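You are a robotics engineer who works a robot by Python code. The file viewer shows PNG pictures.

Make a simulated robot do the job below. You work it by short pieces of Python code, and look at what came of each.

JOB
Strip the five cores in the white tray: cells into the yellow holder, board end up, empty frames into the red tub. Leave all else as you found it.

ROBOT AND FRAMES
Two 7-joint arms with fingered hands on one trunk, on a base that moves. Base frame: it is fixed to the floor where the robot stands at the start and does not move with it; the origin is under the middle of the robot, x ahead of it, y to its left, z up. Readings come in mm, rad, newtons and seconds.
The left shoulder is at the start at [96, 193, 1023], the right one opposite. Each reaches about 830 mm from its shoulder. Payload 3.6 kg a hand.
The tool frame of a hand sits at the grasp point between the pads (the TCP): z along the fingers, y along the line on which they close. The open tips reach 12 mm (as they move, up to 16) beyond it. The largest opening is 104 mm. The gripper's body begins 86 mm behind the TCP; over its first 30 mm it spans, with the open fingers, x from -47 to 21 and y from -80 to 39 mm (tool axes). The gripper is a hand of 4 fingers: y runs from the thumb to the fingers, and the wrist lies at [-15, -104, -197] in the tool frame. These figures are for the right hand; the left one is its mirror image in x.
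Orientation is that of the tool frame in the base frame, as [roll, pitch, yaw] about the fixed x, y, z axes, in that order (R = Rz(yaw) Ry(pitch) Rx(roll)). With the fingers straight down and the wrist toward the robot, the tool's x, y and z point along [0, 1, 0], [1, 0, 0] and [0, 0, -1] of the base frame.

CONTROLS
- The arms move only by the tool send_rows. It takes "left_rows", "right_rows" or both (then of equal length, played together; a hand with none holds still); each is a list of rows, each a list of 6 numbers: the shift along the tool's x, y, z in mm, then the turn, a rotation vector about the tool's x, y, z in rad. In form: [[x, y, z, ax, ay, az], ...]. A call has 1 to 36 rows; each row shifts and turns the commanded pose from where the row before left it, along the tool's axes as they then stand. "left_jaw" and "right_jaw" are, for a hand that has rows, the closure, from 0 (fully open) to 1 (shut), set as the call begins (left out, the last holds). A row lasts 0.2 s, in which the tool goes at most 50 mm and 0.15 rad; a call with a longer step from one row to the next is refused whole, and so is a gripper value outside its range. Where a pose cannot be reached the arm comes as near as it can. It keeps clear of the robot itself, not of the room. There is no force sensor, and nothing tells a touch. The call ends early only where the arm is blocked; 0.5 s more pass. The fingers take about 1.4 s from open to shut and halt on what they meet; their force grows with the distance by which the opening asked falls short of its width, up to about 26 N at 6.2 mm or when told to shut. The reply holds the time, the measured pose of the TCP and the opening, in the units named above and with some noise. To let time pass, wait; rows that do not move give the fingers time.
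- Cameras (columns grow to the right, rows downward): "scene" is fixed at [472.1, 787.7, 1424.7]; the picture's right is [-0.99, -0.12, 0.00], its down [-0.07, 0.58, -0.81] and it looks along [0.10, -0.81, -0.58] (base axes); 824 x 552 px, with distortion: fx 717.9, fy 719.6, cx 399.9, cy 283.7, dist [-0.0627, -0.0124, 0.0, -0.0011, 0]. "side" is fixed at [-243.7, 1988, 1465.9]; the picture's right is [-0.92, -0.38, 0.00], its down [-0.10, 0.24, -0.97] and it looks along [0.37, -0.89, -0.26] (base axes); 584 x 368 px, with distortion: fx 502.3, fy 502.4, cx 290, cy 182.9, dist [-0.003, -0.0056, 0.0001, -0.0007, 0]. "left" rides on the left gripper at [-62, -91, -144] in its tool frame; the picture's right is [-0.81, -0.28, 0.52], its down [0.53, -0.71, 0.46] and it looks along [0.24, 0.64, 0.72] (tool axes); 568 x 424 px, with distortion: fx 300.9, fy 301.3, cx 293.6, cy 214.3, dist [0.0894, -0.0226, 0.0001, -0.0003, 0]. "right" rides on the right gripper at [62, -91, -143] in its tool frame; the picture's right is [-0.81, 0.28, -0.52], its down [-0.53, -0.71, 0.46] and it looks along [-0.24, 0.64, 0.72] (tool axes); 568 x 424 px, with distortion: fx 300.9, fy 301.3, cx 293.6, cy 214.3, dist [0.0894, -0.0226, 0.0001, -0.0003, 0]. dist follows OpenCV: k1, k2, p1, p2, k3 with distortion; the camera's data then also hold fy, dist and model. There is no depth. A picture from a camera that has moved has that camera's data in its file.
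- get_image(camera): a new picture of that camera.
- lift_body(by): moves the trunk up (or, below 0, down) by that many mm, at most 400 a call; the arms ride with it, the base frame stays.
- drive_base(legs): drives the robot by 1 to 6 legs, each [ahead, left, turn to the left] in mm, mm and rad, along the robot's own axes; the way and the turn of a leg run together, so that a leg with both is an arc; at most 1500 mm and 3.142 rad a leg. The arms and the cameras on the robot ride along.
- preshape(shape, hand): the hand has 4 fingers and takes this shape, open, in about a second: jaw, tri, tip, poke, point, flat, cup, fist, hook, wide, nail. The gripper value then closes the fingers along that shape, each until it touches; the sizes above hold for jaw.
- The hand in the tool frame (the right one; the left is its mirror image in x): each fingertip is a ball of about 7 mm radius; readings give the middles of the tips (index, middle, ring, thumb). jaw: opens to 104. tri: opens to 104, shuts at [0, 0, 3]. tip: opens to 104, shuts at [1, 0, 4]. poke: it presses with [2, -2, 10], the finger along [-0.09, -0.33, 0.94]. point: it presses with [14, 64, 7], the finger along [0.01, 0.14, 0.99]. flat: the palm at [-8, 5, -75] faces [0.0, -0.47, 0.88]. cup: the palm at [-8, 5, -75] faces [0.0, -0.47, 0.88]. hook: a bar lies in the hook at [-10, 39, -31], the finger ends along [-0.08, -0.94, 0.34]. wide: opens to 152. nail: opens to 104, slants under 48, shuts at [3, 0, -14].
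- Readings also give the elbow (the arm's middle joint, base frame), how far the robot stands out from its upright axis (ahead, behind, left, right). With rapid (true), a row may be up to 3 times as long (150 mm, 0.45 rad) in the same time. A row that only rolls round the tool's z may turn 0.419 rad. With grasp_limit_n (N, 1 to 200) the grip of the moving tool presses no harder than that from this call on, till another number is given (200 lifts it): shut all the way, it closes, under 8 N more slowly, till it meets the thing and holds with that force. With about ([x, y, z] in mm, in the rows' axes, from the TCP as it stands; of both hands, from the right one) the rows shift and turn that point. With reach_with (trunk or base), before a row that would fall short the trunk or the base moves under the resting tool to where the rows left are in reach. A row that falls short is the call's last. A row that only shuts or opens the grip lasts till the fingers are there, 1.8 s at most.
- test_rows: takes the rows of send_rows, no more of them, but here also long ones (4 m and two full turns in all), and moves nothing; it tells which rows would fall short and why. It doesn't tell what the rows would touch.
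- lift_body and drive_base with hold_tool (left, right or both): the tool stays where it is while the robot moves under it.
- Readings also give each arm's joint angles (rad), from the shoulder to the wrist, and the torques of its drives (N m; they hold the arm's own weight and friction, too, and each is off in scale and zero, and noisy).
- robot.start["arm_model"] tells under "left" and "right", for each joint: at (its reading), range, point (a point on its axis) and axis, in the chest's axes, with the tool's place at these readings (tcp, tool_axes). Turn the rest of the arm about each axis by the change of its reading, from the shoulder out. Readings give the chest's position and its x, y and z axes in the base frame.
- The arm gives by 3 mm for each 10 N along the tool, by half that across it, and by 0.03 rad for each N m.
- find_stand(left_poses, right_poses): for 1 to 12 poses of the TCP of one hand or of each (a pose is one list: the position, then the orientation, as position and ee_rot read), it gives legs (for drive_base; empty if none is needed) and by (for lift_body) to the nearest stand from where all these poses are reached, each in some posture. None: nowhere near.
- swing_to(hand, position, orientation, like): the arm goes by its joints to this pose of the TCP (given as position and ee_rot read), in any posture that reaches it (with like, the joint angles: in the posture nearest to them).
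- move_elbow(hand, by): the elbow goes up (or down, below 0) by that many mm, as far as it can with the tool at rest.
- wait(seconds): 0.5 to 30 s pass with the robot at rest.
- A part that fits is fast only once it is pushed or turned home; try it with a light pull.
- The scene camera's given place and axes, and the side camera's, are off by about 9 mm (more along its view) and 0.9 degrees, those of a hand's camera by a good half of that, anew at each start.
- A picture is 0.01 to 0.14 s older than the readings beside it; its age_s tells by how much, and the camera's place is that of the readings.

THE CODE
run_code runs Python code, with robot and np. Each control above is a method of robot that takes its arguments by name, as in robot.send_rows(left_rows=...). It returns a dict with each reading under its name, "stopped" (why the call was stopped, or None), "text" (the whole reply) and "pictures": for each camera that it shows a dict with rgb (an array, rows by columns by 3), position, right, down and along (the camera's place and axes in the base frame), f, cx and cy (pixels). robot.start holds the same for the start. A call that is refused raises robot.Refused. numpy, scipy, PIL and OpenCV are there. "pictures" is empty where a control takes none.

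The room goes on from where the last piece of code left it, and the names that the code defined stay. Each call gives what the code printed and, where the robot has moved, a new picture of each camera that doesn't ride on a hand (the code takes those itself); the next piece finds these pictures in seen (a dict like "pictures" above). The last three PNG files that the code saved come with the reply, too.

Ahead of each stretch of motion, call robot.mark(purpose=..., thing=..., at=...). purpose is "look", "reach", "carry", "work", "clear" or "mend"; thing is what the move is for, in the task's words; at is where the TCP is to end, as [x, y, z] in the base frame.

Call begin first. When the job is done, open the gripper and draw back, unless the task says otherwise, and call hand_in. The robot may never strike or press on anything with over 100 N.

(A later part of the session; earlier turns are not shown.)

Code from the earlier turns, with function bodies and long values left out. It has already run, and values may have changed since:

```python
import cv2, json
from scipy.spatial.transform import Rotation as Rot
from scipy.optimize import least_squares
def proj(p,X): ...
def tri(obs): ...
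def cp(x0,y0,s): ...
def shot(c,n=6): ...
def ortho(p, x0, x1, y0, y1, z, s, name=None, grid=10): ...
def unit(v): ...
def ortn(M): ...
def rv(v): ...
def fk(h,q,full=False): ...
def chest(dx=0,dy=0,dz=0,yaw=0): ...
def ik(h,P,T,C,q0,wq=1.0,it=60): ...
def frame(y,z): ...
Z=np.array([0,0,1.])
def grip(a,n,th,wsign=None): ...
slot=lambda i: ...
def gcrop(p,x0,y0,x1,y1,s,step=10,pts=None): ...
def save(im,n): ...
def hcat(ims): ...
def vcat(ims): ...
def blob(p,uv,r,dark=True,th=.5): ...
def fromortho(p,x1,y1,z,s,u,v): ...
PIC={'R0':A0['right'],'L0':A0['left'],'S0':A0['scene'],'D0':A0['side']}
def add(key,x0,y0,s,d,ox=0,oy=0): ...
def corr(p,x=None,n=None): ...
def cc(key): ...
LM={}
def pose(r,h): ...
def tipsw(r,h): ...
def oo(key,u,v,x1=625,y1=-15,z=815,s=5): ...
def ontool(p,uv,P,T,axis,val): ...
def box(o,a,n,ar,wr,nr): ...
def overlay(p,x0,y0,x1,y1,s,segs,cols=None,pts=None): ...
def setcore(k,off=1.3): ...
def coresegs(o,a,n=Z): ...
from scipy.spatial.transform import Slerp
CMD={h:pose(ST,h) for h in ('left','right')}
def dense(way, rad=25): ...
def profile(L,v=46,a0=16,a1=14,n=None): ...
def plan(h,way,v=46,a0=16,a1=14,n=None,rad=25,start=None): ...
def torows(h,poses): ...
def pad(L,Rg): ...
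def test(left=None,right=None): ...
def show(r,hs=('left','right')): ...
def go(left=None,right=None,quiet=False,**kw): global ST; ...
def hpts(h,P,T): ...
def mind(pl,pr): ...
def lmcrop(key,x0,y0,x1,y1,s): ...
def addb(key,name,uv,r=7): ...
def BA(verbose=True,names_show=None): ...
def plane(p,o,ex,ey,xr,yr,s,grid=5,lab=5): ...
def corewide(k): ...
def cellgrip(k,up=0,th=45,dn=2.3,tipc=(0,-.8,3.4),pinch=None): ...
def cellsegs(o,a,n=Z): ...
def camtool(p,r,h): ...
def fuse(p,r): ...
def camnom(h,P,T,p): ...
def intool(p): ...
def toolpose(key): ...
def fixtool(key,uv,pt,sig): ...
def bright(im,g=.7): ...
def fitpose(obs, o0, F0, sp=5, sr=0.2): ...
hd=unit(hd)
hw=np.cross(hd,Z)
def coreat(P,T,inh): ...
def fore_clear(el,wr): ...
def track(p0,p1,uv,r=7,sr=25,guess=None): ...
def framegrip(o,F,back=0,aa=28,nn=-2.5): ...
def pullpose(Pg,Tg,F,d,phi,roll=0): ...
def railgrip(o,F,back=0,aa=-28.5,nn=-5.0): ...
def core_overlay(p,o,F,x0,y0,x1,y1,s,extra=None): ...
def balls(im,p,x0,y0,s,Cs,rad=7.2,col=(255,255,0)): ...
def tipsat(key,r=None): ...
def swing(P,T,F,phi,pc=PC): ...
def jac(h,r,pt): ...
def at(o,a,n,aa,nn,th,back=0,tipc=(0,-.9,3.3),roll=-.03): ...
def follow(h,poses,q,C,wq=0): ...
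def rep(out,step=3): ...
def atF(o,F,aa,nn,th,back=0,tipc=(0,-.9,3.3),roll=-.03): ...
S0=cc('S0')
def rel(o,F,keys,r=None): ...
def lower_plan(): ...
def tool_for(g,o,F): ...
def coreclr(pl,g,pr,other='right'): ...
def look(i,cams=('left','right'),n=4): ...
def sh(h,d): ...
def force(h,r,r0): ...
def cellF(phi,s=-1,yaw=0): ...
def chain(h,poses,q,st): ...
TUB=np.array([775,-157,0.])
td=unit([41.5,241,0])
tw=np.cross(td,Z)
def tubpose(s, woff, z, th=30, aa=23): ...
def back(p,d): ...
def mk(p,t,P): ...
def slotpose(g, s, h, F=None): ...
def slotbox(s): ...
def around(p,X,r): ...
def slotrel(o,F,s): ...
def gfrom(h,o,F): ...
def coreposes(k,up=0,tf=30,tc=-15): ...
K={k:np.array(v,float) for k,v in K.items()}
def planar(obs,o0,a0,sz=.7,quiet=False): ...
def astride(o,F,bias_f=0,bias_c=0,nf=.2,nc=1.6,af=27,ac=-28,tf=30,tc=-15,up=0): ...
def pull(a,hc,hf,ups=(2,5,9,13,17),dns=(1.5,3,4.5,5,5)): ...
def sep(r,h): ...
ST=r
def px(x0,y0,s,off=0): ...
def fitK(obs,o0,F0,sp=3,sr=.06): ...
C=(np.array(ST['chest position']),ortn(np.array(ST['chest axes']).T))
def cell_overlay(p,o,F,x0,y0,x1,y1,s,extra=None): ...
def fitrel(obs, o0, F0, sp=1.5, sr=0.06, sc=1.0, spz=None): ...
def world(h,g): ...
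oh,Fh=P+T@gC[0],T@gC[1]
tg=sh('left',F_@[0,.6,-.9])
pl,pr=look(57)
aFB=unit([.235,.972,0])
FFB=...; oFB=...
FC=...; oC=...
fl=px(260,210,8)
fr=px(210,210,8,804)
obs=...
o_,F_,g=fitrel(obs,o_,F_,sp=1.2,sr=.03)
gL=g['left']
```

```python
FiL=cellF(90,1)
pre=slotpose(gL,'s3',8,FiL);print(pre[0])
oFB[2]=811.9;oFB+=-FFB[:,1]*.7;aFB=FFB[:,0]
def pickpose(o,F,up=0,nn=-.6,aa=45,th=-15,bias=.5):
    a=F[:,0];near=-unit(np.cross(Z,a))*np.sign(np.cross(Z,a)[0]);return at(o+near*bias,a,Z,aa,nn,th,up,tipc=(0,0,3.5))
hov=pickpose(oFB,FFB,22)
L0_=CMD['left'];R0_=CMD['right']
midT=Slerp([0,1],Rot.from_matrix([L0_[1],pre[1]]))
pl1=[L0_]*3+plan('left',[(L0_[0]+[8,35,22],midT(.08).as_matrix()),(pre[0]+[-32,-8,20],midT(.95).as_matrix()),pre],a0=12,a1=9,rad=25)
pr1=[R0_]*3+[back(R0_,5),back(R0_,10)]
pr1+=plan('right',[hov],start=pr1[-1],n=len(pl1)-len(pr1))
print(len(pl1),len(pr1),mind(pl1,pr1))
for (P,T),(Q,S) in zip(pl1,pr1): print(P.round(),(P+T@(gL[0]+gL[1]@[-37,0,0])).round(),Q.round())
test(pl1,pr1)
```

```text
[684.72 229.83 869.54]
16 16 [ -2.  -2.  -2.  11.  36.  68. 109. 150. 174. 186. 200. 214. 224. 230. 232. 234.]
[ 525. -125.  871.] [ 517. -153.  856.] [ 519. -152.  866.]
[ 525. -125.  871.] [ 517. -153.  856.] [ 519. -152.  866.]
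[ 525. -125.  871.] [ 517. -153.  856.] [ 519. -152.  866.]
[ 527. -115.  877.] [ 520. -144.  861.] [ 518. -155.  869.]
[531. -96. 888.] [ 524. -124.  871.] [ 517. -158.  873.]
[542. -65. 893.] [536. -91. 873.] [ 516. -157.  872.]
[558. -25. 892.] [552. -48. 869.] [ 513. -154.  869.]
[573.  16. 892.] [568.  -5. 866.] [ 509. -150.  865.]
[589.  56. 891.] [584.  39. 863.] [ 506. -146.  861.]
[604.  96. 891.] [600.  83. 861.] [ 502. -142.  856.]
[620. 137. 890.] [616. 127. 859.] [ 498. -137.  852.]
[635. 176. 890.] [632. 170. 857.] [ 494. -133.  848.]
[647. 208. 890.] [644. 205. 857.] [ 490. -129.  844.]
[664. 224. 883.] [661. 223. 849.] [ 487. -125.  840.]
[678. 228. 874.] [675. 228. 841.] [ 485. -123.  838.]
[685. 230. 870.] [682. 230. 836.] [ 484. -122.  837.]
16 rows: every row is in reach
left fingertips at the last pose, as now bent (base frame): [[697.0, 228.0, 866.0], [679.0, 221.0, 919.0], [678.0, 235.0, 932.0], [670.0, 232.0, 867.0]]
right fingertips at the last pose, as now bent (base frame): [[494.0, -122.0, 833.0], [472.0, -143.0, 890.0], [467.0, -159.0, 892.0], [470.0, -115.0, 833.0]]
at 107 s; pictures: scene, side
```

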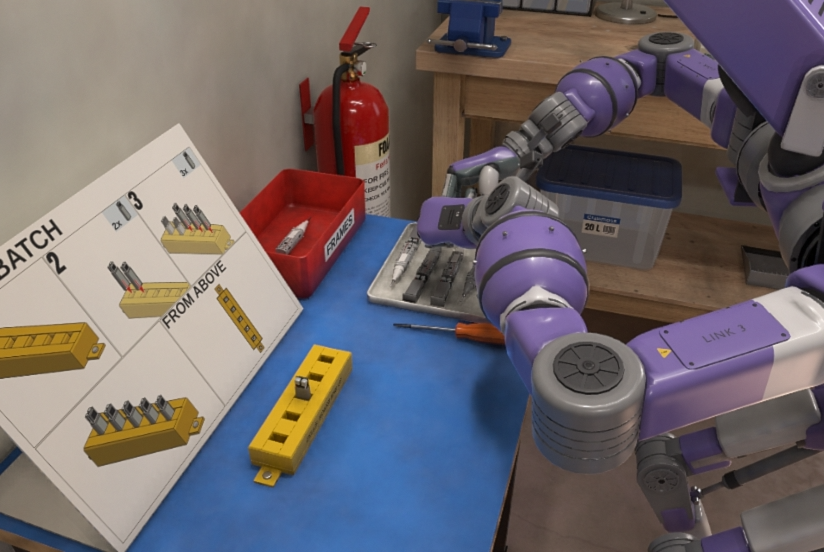

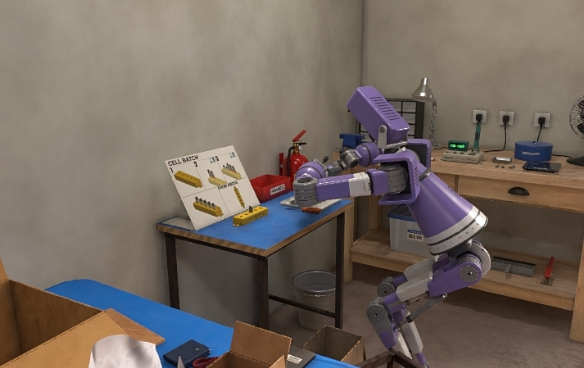

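```python
pr1=[R0_]*5+plan('right',[hov],n=len(pl1)-7)
print(mind(pl1,pr1))
mk('carry','second cell, into the yellow holder, board end up',slotpose(gL,'s3',-20,FiL)[0])
r=go(pl1,pr1,right_jaw=.73)
pl,pr,ps=look(58,('left','right','scene'))
P,T=toolpose('L58');oc,Fc=P+T@gL[0],T@gL[1]
def slotbox(s): return [LM[s]+unit(hd)*i*6.2+unit(hw)*j*9.6 for i in(-1,1) for j in(-1,1)]
X=LM['s3']+Z*22
bl=around(pl,X,50);bs=around(ps,X,40);print(bl,bs)
save(hcat([cell_overlay(pl,oc,Fc,*bl,8,slotbox('s3')+slotbox('s4')),cell_overlay(ps,oc,Fc,*bs,10,slotbox('s3'))]),'a.png')
save(hcat([gcrop(pl,*bl,8),gcrop(ps,*bs,10)]),'b.png')
save(core_overlay(pr,oFB,FFB,140,200,380,380,5),'c.png')
```

```text
[ -2.  -2.  -2.   9.  31.  63. 104. 145. 161. 171. 182. 196. 209. 220. 229. 234.]
left P [686.2 228.9 870.2] err [ 1.48 -0.93  0.66] rot err [-3.  2. -3.] w 7.5 tips [[-0.1, 11.7, 4.1], [7.8, -1.9, -57.6], [24.7, -5.0, -66.0], [-0.6, -13.9, 2.9]] 
   q [2.391, 0.721, -1.733, 1.517, 1.038, -1.19, 0.656] tq [15.4, -0.19, 6.59, -0.45, -0.57, 0.38, 0.21] elbow [344.0, 375.8, 1062.4]
right P [ 484.9 -120.7  834.2] err [ 1.28  0.82 -2.48] rot err [-1. -1.  2.] w 26.6 tips [[-0.2, 20.9, 4.9], [-8.0, -4.2, -47.2], [-24.6, -7.3, -55.7], [-0.2, -20.9, 4.0]] 
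   q [2.353, 0.977, -1.751, 2.421, 0.857, -1.372, 1.897] tq [10.78, -0.76, 6.86, 0.17, -0.65, 0.05, 0.05] elbow [292.8, -434.4, 1048.6]
t 111.4 stopped None chest [79.0, -0.1, 1036.8]
(264, 228, 364, 328) (248, 361, 328, 441)
at 111 s; pictures: scene, side, a.png, b.png, c.png
```

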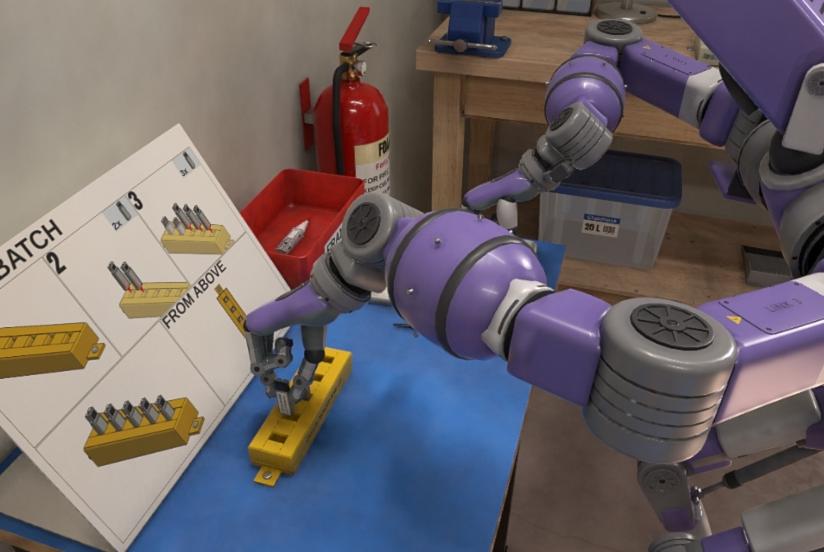

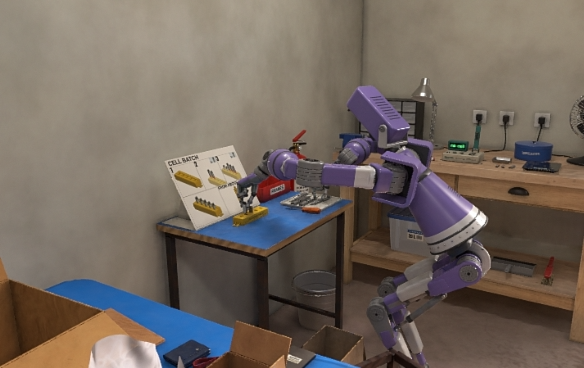

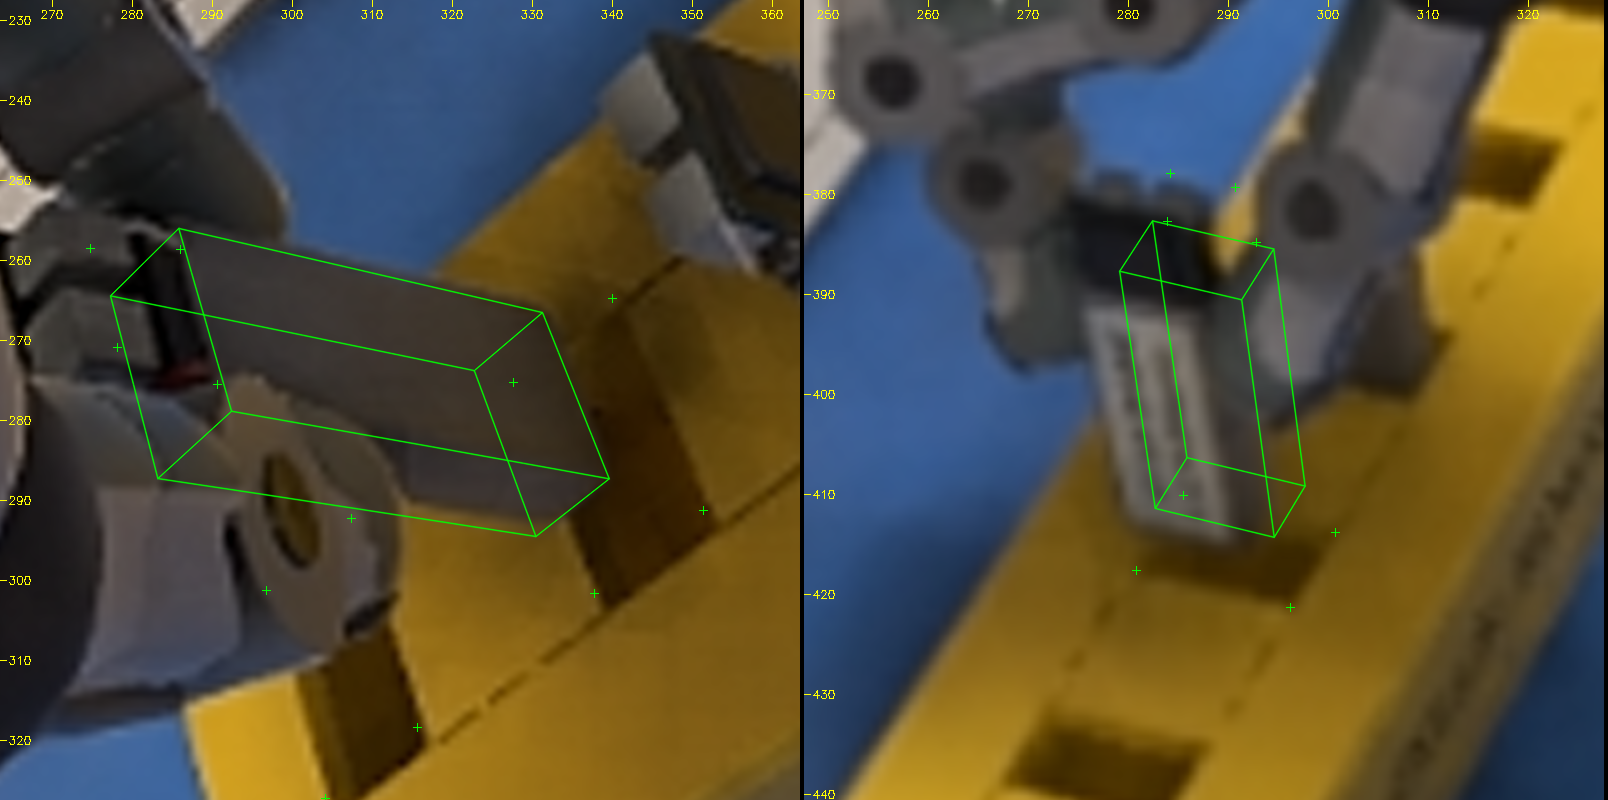

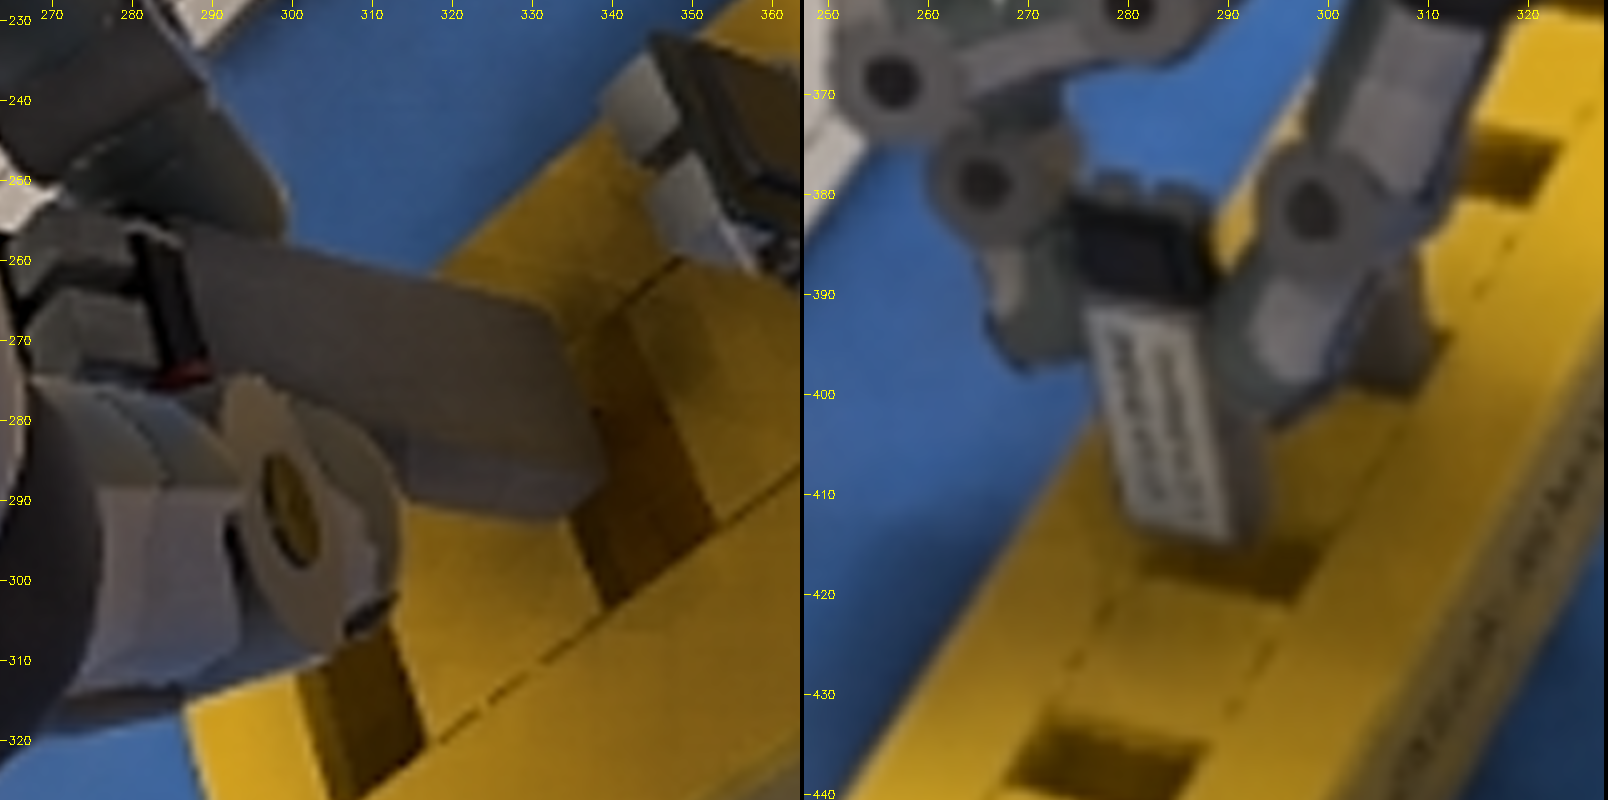

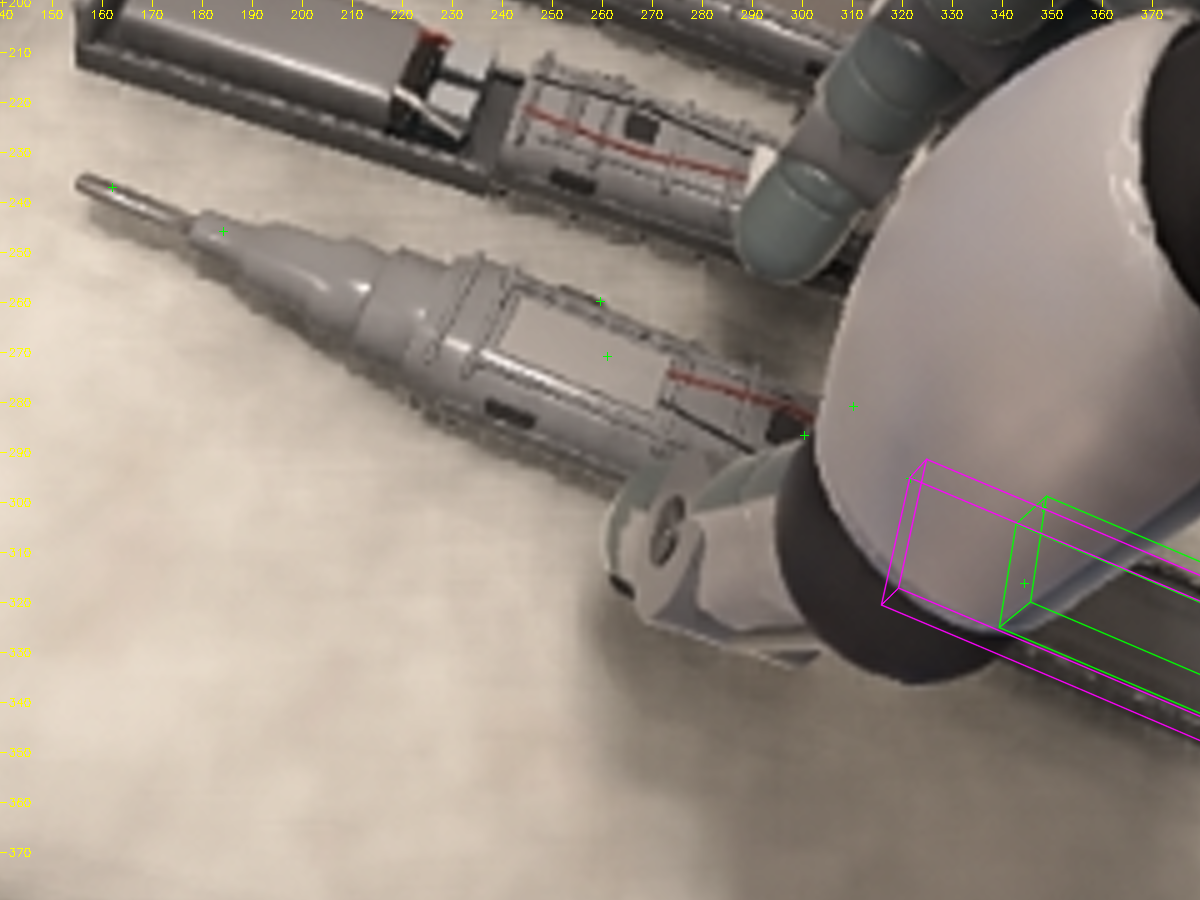

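```python
K.update(tp=np.array([-37,7.2,4.4]),tm=np.array([-37,-7.2,4.4]),bp=np.array([-37,7.2,-3.6]),bm=np.array([-37,-7.2,-3.6]),sp=np.array([0,7.2,-3.6]),sm=np.array([0,-7.2,-3.6]))
def fitrel(obs,o0,F0,sp=1.5,sr=.06,sc=1.0):
    keys=sorted({k for k,_,_ in obs});cams={k:(cc(k) if PIC[k]['cam']!='scene' else S0) for k in keys}
    def res(x):
        F=rv(x[3:6])@F0;o=o0+x[:3];out=[]
        for k,m,uv in obs:
            i=keys.index(k);X=o+F@K[m] if isinstance(m,str) else m
            out.append((proj(cams[k],X-x[6+3*i:9+3*i])[0]-np.array(uv))/.5)
        s_=np.concatenate([np.full(3,sc if PIC[k]['cam']!='scene' else .3) for k in keys])
        return np.r_[np.concatenate(out),x[:3]/sp,x[3:6]/sr,x[6:]/s_]
    s=least_squares(res,np.zeros(6+3*len(keys)),x_scale=[1,1,1,.01,.01,.01]+[1]*(3*len(keys)));x=s.x
    F=rv(x[3:6])@F0;o=o0+x[:3];print('res',np.round(s.fun[:2*len(obs)]*.5,1),'shifts',x[6:].round(1),'moved',(x[:3]@F0).round(1),np.degrees(x[3:6]@F0).round(1))
    g={}
    for i,k in enumerate(keys):
        h=PIC[k]['cam']
        if h=='scene':continue
        P,T=toolpose(k);P=P+x[6+3*i:9+3*i];g[h]=(T.T@(o-P),T.T@F)
        print(h,'tips in thing',((np.array(PIC[k]['rd'][h+'_fingertips'])[[0,3]]-g[h][0])@g[h][1]).round(1).tolist(),'true-cmd',(P-CMD[h][0]).round(1))
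    return o,F,g
def corner(s,i,j): return LM[s]+unit(hd)*i*6.2+unit(hw)*j*9.6   # i=+1 left, j=+1 far
fl=px(264,228,8);fs=px(248,361,10,804)
obs=[('L58','tm',fl(548,314)),('L58','tp',fl(605,470)),('L58','bp',fl(566,518)),('L58','red',fl(205,370)),('L58','white',fl(177,240)),('L58','cf',fl(120,322)),('L58','cn',fl(100,228)),
('L58',corner('s3',1,-1),fl(608,610)),('L58',corner('s3',-1,-1),fl(716,524)),('L58',corner('s3',-1,1),fl(622,313)),('L58',corner('s4',-1,-1),fl(427,745)),
('S58','sm',fs(1080,303)),('S58','bm',fs(1128,527)),('S58','bp',fs(1242,550))]
o_,F_,g=fitrel(obs,oc,Fc,sp=3,sr=.1);slotrel(o_,F_,'s3')
save(hcat([cell_overlay(pl,o_,F_,*bl,8,slotbox('s3')+slotbox('s4')),cell_overlay(ps,o_,F_,*bs,10,slotbox('s3'))]),'a.png')
```

```text
res [ 0.5 -0.3  1.1 -0.6 -2.1  0.6  1.3 -0.8  0.7 -0.3 -0.6  0.5 -1.   0.8 -0.3 -0.2 -0.1  0.3  0.2 -0.   0.1 -0.3 -0.5 -0.3  0.3  0.3  0.5  0. ] shifts [ 1.3 -0.2  0.6 -0.1 -0.  -0. ] moved [-2.8 -4.8 -2.6] [ 2.   2.3 -2.7]
left tips in thing [[-3.6, -10.9, 1.2], [-4.4, 14.7, 1.6]] true-cmd [ 1.4 -0.8  0.6]
shoulder [ 5.07  2.09 42.23] bottom [3.33 0.48 5.31] axes a,w,n [[0.047, 0.043, 0.998], [-0.998, -0.031, 0.048], [0.033, -0.999, 0.042]]
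at 111 s; pictures: a.png
```

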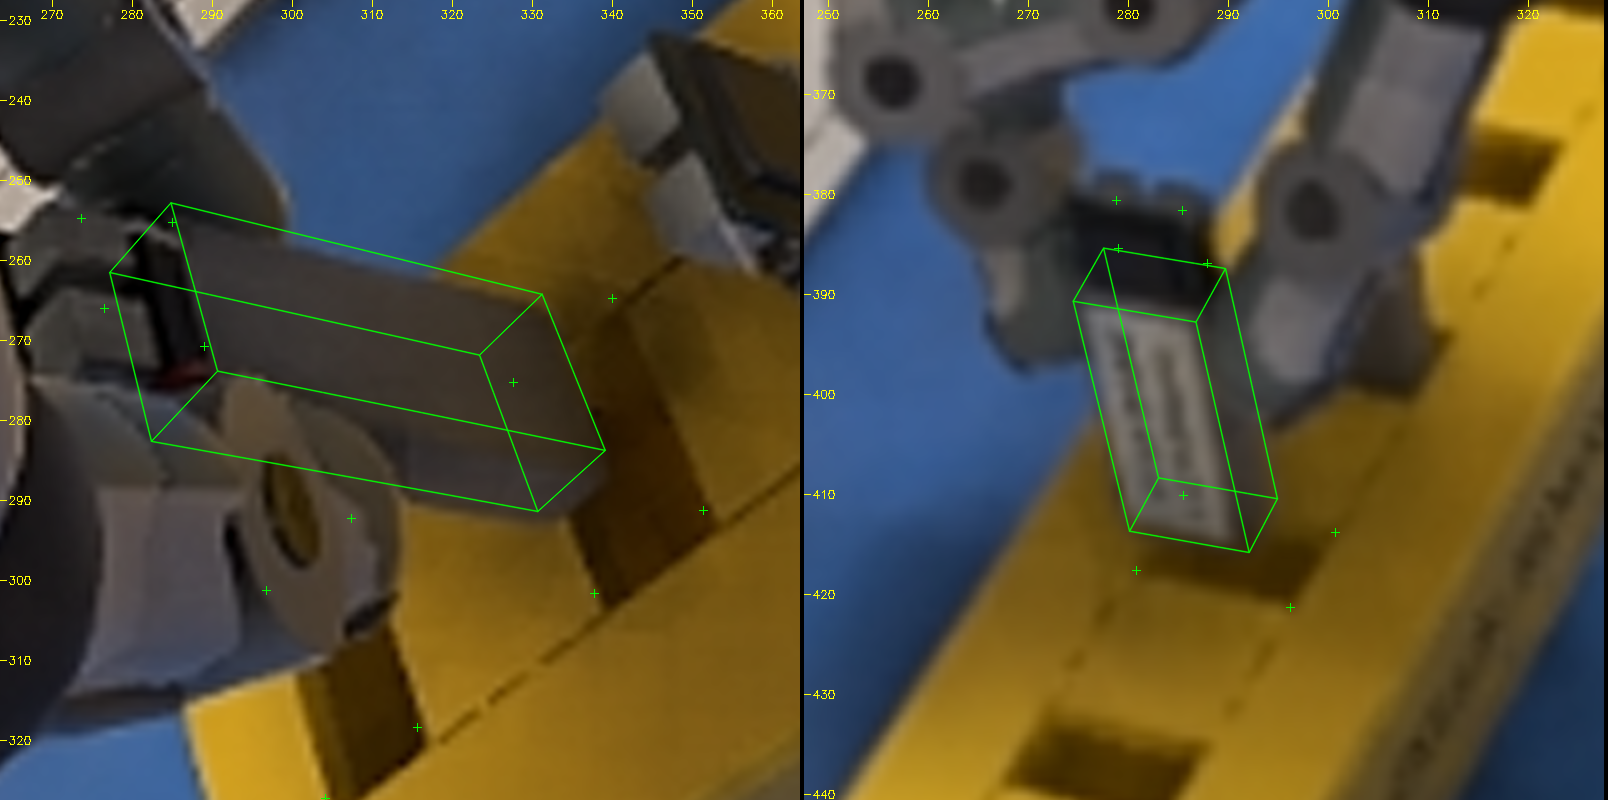

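```python
gL=gfrom('left',o_,F_);tg=slotpose(gL,'s3',3,FiL)
pk=[pickpose(oFB,FFB,u,nn=-.3,aa=46) for u in (13,4.5,0)]
r=go(plan('left',[tg],n=3),pk)
pl,pr,ps=look(59,('left','right','scene'))
oc,Fc=world('left',gL)
save(hcat([gcrop(pl,*bl,8),cell_overlay(ps,oc,Fc,*bs,10,slotbox('s3'))]),'b.png')
save(core_overlay(pr,oFB,FFB,200,200,360,340,5),'c.png');rel(oFB,FFB,['R59'])
```

```text
left P [678.6 228.4 868.2] err [-0.8  -0.38  1.08] rot err [-1. -1. -2.] w 7.5 tips [[-0.1, 11.7, 4.1], [7.8, -1.9, -57.6], [24.7, -5.0, -66.0], [-0.6, -13.9, 2.9]] 
   q [2.388, 0.756, -1.749, 1.611, 0.941, -1.182, 0.709] tq [15.34, -1.1, 6.61, -0.13, -0.45, 0.21, 0.18] elbow [337.0, 386.5, 1062.3]
right P [ 484.1 -118.4  816.9] err [0.22 2.15 1.92] rot err [ 1. -2.  2.] w 28.5 tips [[-0.2, 20.9, 4.9], [-8.0, -4.2, -47.2], [-24.6, -7.3, -55.7], [0.7, -21.5, 2.7]] 
   q [2.302, 0.972, -1.768, 2.412, 0.792, -1.358, 1.915] tq [8.32, -1.39, 4.35, -0.22, -0.37, -0.1, 0.01] elbow [296.4, -434.6, 1034.6]
t 112.4 stopped None chest [78.6, -0.1, 1036.9]
right [[45.3, -19.4, 1.4], [24.4, 7.1, 49.1], [6.2, 10.4, 52.9], [45.8, 23.0, 2.7]]
  T in core [[0.97, -0.01, 0.26], [0.0, -1.0, -0.03], [0.26, 0.03, -0.97]] P [ 482.7 -121.1  817.6] cmd [ 483.9 -120.6  815. ]
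at 112 s; pictures: scene, side, b.png, c.png
```

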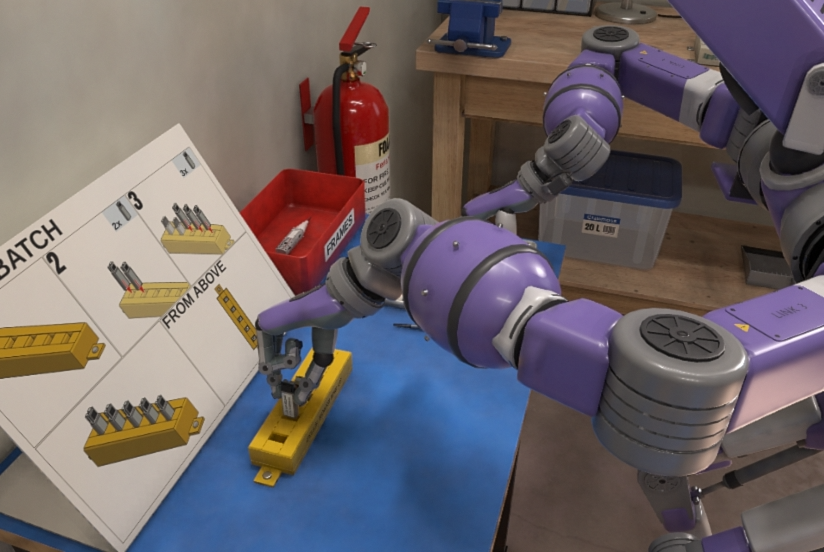

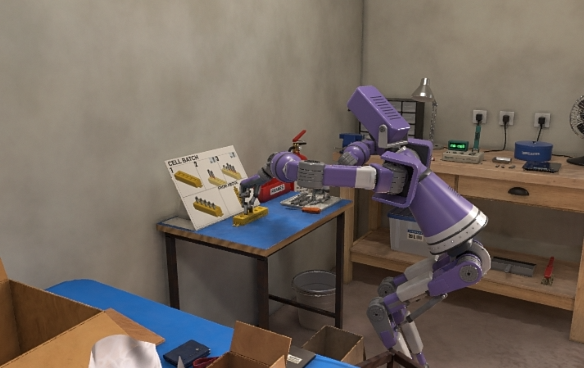

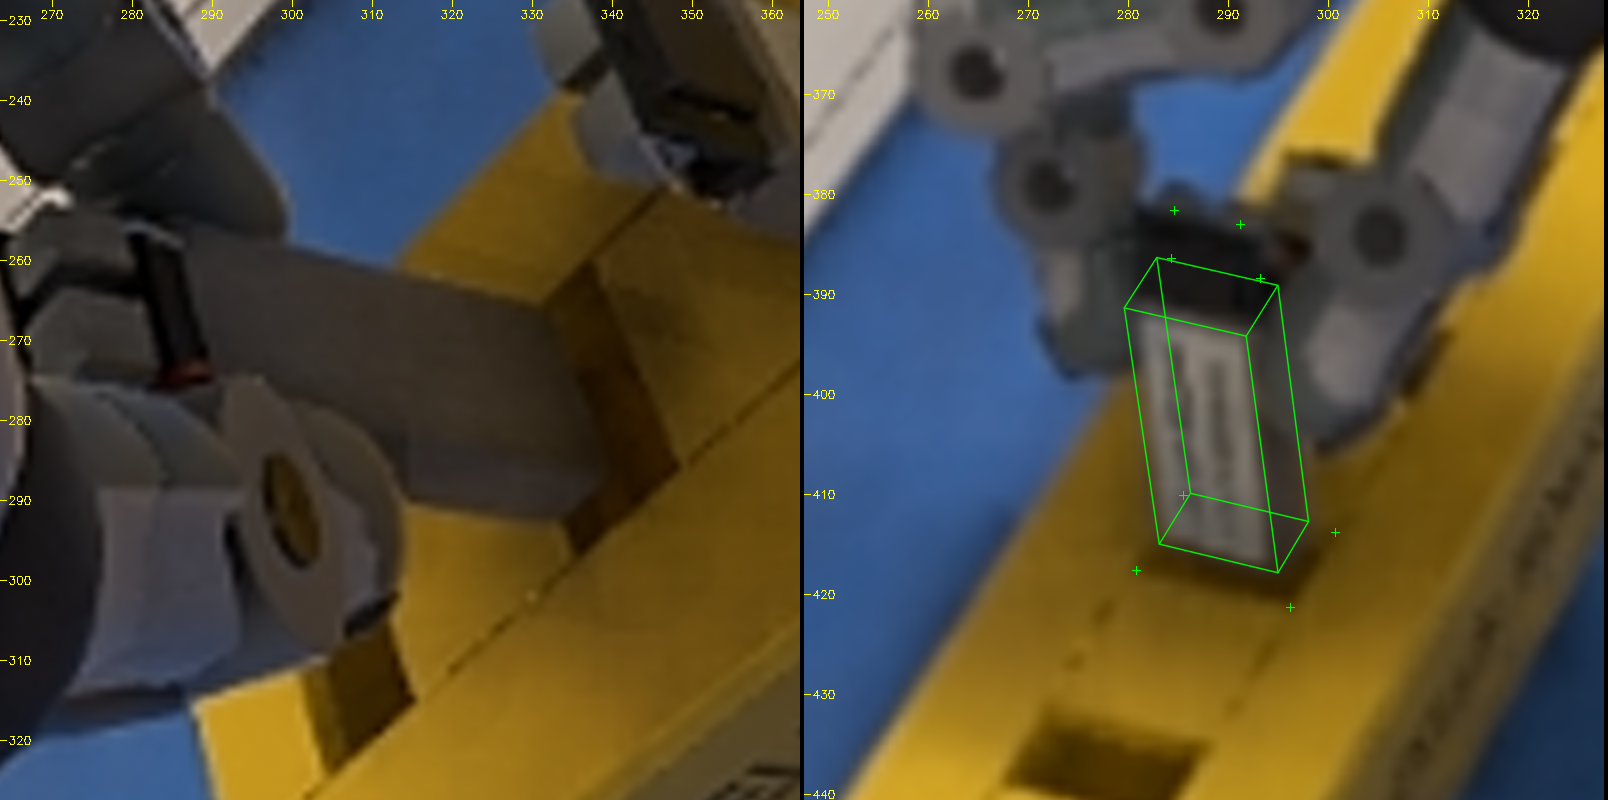

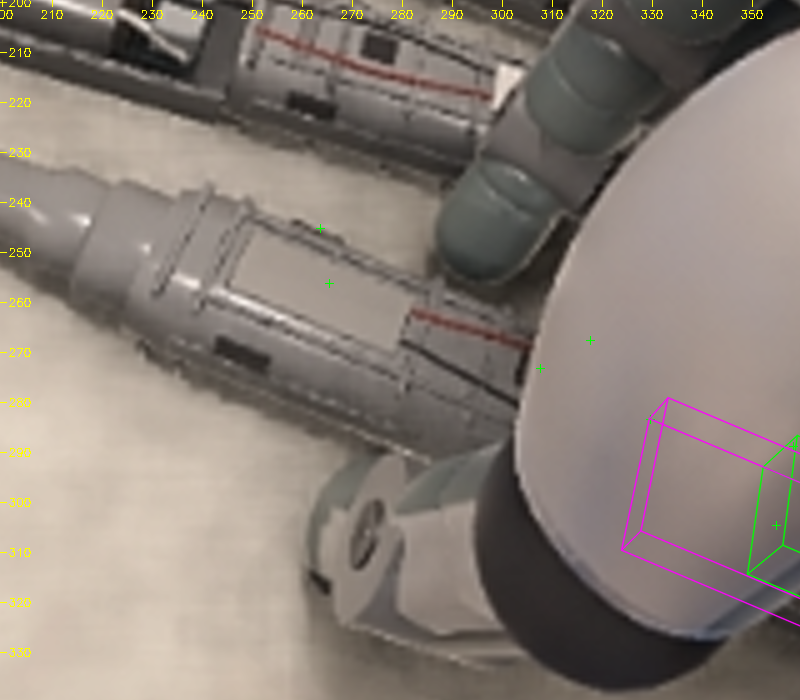

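```python
obs=[('L59','tm',fl(548,314)),('L59','tp',fl(605,470)),('L59','bp',fl(566,518)),('L59','red',fl(205,370)),('L59','white',fl(177,240)),('L59','cf',fl(120,322)),('L59','cn',fl(100,228)),
('L59',corner('s3',1,-1),fl(578,558)),('L59',corner('s3',-1,-1),fl(683,467)),('L59',corner('s3',-1,1),fl(590,262)),('L59',corner('s4',-1,-1),fl(415,701)),
('S59','sm',fs(1134,310)),('S59','bm',fs(1163,545)),('S59','bp',fs(1280,570))]
o_,F_,g=fitrel(obs,oc,Fc,sp=2,sr=.03);slotrel(o_,F_,'s3')
```

```text
res [ 0.6 -0.3  1.3 -0.6 -1.9  0.8  1.3 -0.8  0.6 -0.4 -0.7  0.4 -1.1  0.7 -0.  -0.2 -0.4  0.1  0.4  0.3 -0.2  0.1 -0.2 -0.2  0.2  0.1  0.1  0.4] shifts [-0.3  1.2  1.5  0.   0.1 -0.1] moved [ 0.4  1.  -0.6] [ 0.3 -0.4  0.2]
left tips in thing [[-4.2, -11.5, 0.6], [-5.0, 14.1, 1.0]] true-cmd [1.2 0.4 0.4]
shoulder [-0.97  0.6  40.41] bottom [-0.87  0.84  3.41] axes a,w,n [[-0.003, -0.006, 1.0], [-1.0, -0.005, -0.003], [0.005, -1.0, -0.006]]
at 112 s; pictures: none, as the robot has not moved
```

```python
d0=.7*unit(hw)-.7*unit(hd)
L0_=CMD['left'];rows=[(L0_[0]+d0-Z*z,L0_[1]) for z in (2,7,14,20,23.5)]
Rg=sh('right',-2.2*Z-1.5*FFB[:,1])
r0=ST
r=go(rows,[Rg]*5,right_jaw=1.0,grasp_limit_n=12)
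print(force('left',r,r0),force('right',r,r0))
pl,pr,ps=look(60,('left','right','scene'))
save(hcat([gcrop(pl,*bl,7),gcrop(ps,*bs,9)]),'b.png')
save(core_overlay(pr,oFB,FFB,200,200,360,340,5),'c.png');rel(oFB,FFB,['R60'])
```

```text
left P [680.  227.1 844.2] err [ 0.04 -0.87  0.58] rot err [-1. -1. -2.] w 7.5 tips [[-0.1, 11.7, 4.1], [7.8, -1.9, -57.6], [24.7, -5.0, -66.0], [-0.6, -13.9, 2.9]] 
   q [2.377, 0.747, -1.798, 1.609, 0.915, -1.143, 0.75] tq [14.96, -0.52, 6.5, -0.36, -0.55, 0.25, 0.19] elbow [342.3, 383.4, 1055.6]
right P [ 483.9 -118.5  816.6] err [-1.43  2.44  3.82] rot err [2. 3. 3.] w 15.3 tips [[1.9, 8.0, 3.3], [-7.7, -2.5, -57.1], [-24.8, -5.8, -63.5], [0.7, -21.5, 2.7]] 
   q [2.309, 0.976, -1.761, 2.412, 0.806, -1.356, 1.906] tq [7.44, -0.78, 3.28, -0.96, -0.3, -0.4, -0.07] elbow [294.7, -435.7, 1033.2]
t 114.6 stopped None chest [79.4, 1.2, 1033.2]
[-0.47 -0.76  0.57] [-1.46  1.29  3.06]
right [[47.3, -8.2, 3.4], [22.5, 3.8, 59.0], [4.3, 7.2, 60.7], [46.1, 21.3, 3.0]]
  T in core [[0.97, -0.0, 0.26], [0.0, -1.0, -0.02], [0.26, 0.02, -0.97]] P [ 484.5 -121.2  817.8] cmd [ 485.3 -120.9  812.8]
at 115 s; pictures: scene, side, b.png, c.png
```

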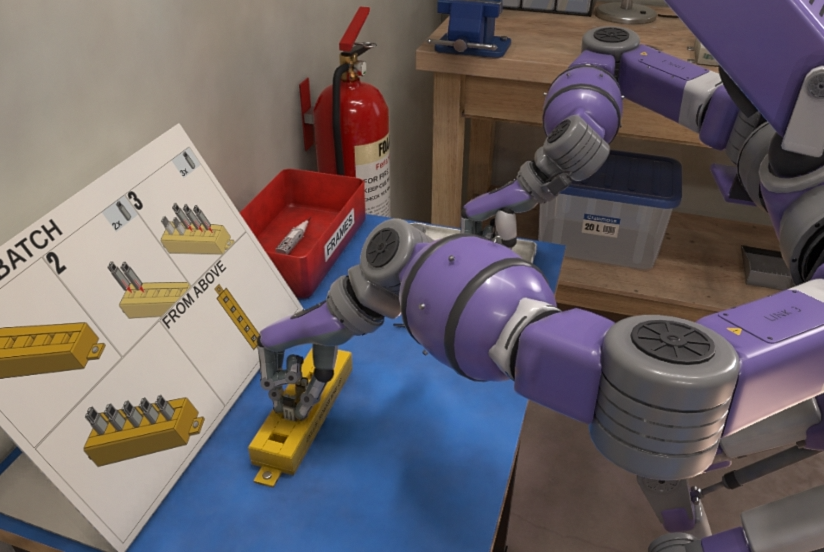

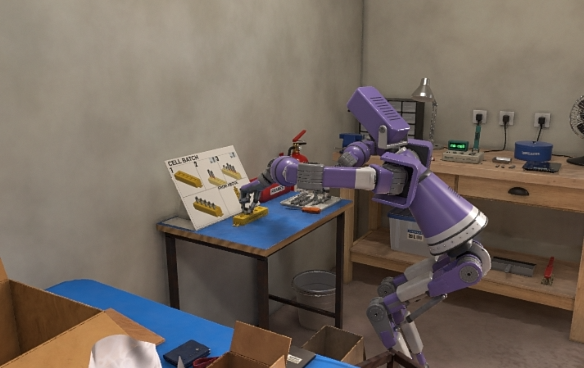

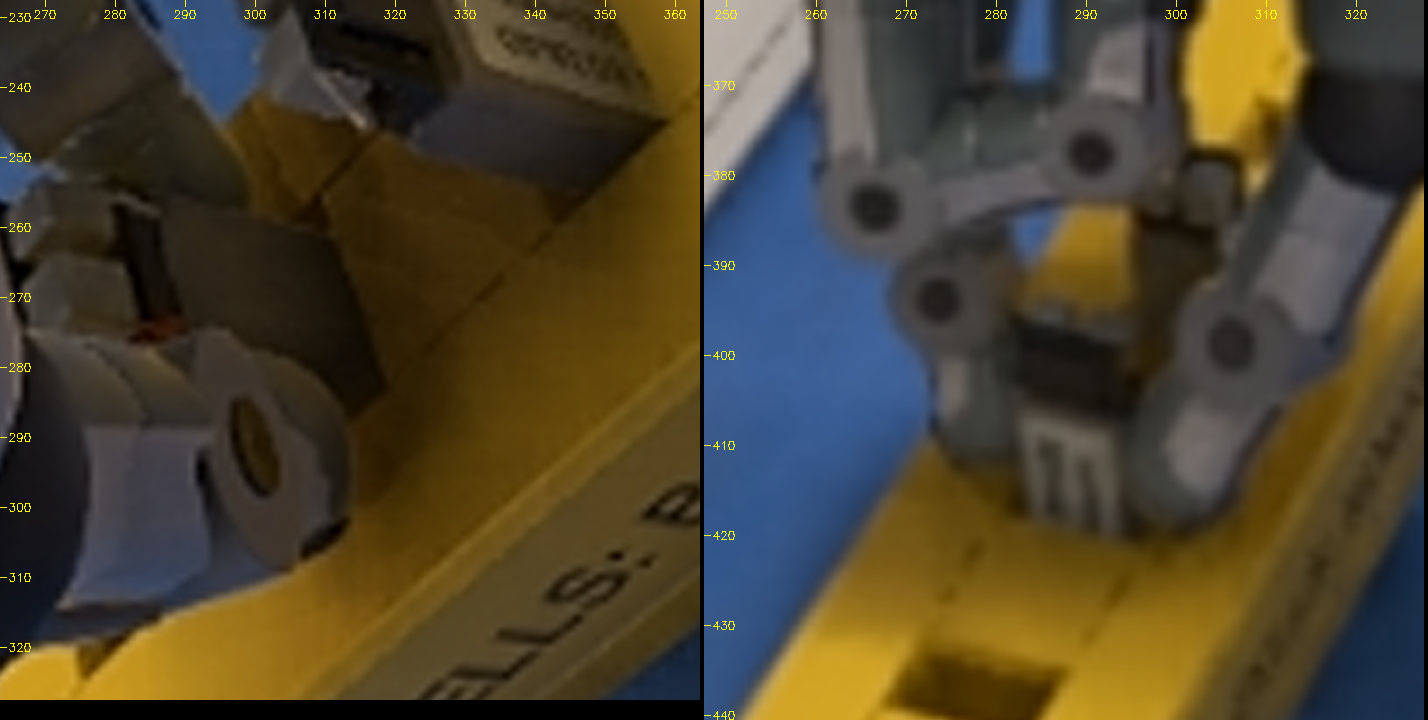

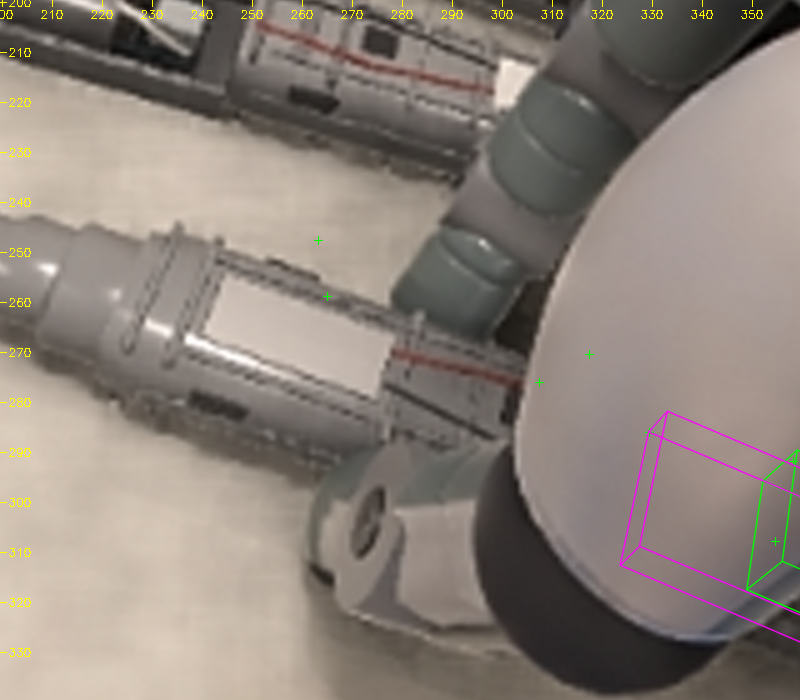

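```python
L0_=CMD['left'];upL=(L0_[0]+[-3,-2,38],L0_[1])
mk('clear','second cell, left in the holder',upL[0])
r=go([L0_]*3+plan('left',[upL],a0=12,a1=14),None,left_jaw=.75)
def tubpose2(s,woff,z,th,aa): 
    a=td*s;o=TUB+tw*woff+Z*z-a*44.5;return at(o,a,Z,aa,0,th,tipc=(0,-3,3.5))
tubR=tubpose2(1,-8,829,-15,46);print(tubR[0])
mk('carry','empty frame of the second core, into the red tub',tubR[0])
R0_=CMD['right'];lift=[(R0_[0]+np.array(d),R0_[1]) for d in([0,0,7],[2,0,20],[9,-1,40],[18,-2,55])]
r=go(None,lift)
pr,ps=look(61,('right','scene'))
save(hcat([gcrop(pr,140,200,380,380,4),gcrop(ps,250,350,340,440,8)]),'c.png')
```

```text
left P [676.9 225.7 881.8] err [-0.06 -0.27  0.18] rot err [-1. -1. -2.] w 26.1 tips [[0.7, 19.8, 4.2], [8.8, -4.5, -47.1], [25.0, -6.6, -54.7], [-0.3, -20.4, 3.0]] 
   q [2.431, 0.754, -1.754, 1.621, 0.976, -1.204, 0.7] tq [15.3, -1.18, 6.64, -0.9, -0.5, 0.22, 0.16] elbow [336.6, 384.6, 1066.4]
t 117.1 stopped None chest [79.5, 1.2, 1033.2]
[ 770.06 -155.57  832.47]
right P [ 503.6 -122.2  866.1] err [ 0.27  0.74 -1.68] rot err [-1. -0.  1.] w 15.2 tips [[1.4, 10.4, 4.2], [-7.7, -2.2, -57.6], [-25.1, -4.7, -65.1], [1.6, -20.5, 3.0]] 
   q [2.395, 0.969, -1.679, 2.344, 0.97, -1.372, 1.805] tq [10.9, -1.45, 7.11, -0.04, -0.76, 0.06, 0.14] elbow [292.0, -432.0, 1060.6]
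t 118.5 stopped None chest [79.2, 0.8, 1037.9]
at 118 s; pictures: scene, side, c.png
```

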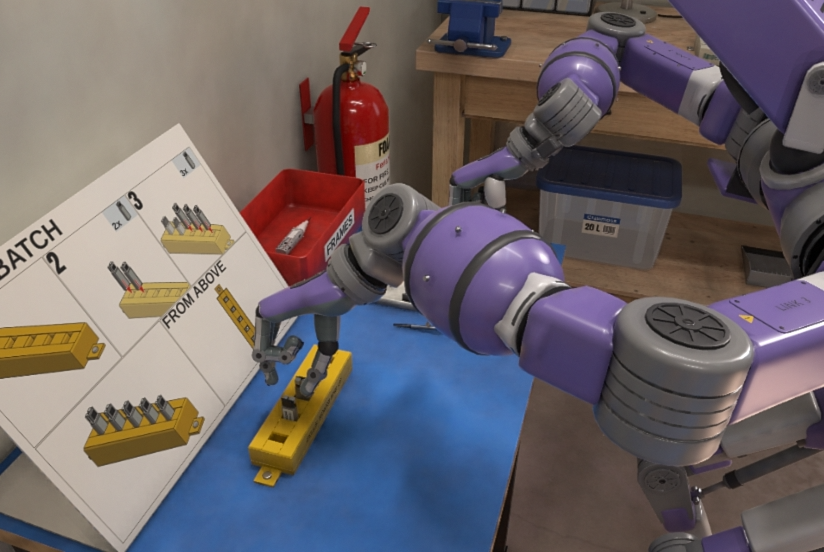

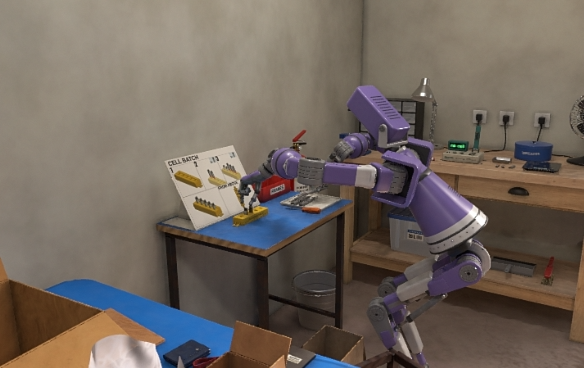

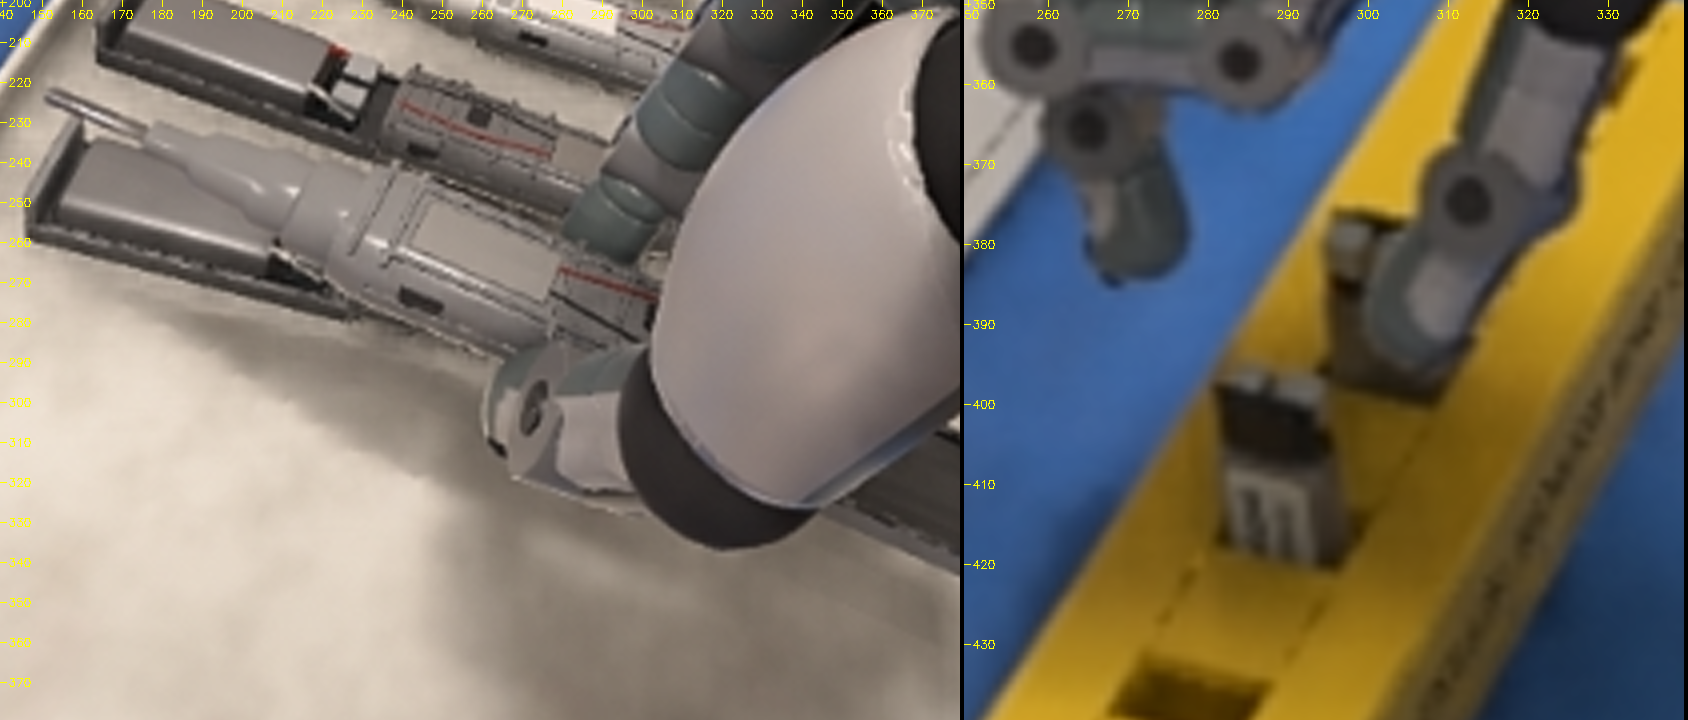

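```python
tubR=tubpose2(1,0,835,-15,46)
oC[2]=811.9;uC=astride(oC,FC,1.3,1.3,up=24)
prB=plan('right',[(np.array([600,-135,908.]),tubR[1]),(tubR[0]+[-22,2,74],tubR[1]),(tubR[0]+[0,0,42],tubR[1]),tubR],a0=18,a1=10,rad=30)
L0_=CMD['left']
plB=plan('left',[(L0_[0]+[-50,-50,12],L0_[1]),(uC['left'][0]+[10,35,25],uC['left'][1]),uC['left']],n=len(prB),a0=18)
print(len(prB),len(plB),mind(plB,prB))
for (P,T),(Q,S) in zip(prB,plB): print(P.round(),Q.round())
qL=np.array(ST['left_joint angles']);qR=np.array(ST['right_joint angles'])
ok=all(max(x[1] for x in follow(h,p,q,C,1))<1 for h,p,q in(('left',plB,qL),('right',prB,qR)));print(ok)
if ok and mind(plB,prB).min()>30:
    r=go(plB,prB)
    pl,pr=look(62)
    save(hcat([core_overlay(pl,oC,FC,240,180,440,360,4),cv2.resize(pr['rgb'],None,fx=1.7,fy=1.7)]),'a.png')
```

```text
11 11 [195. 163. 137. 128. 134. 154. 159. 158. 145. 136. 132.]
[ 518. -125.  874.] [667. 216. 884.]
[ 547. -128.  886.] [647. 196. 889.]
[ 584. -133.  901.] [624. 168. 892.]
[ 624. -138.  909.] [610. 137. 888.]
[ 664. -143.  910.] [596. 105. 883.]
[ 704. -148.  911.] [582.  74. 878.]
[ 745. -153.  911.] [568.  42. 874.]
[ 771. -156.  890.] [554.  11. 869.]
[ 778. -157.  865.] [543. -18. 860.]
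[ 778. -157.  847.] [537. -36. 847.]
[ 778. -157.  838.] [535. -45. 841.]
True
left P [533.7 -45.7 841.7] err [-1.22 -0.74  0.82] rot err [ 0. -4. -1.] w 26.1 tips [[0.7, 19.8, 4.2], [8.8, -4.5, -47.1], [25.0, -6.6, -54.7], [-0.3, -20.4, 3.0]] 
   q [2.225, 0.517, -1.587, 1.997, 0.941, -1.196, 1.531] tq [13.88, -0.16, 6.78, -0.18, -0.41, 0.25, 0.07] elbow [380.9, 321.6, 1027.6]
right P [ 776.4 -158.   836.2] err [-1.55 -1.07 -2.27] rot err [-3. -1. -2.] w 12.4 tips [[1.4, 10.4, 4.2], [-7.7, -2.2, -57.6], [-25.1, -4.7, -65.1], [1.6, -19.8, 2.7]] 
   q [2.225, 0.464, -1.625, 0.934, 1.328, -0.869, 0.841] tq [20.2, -0.52, 6.71, -0.22, -0.07, 0.56, 0.05] elbow [387.3, -306.3, 1027.8]
t 121.6 stopped None chest [79.2, 0.8, 1038.0]
at 122 s; pictures: scene, side, a.png
```

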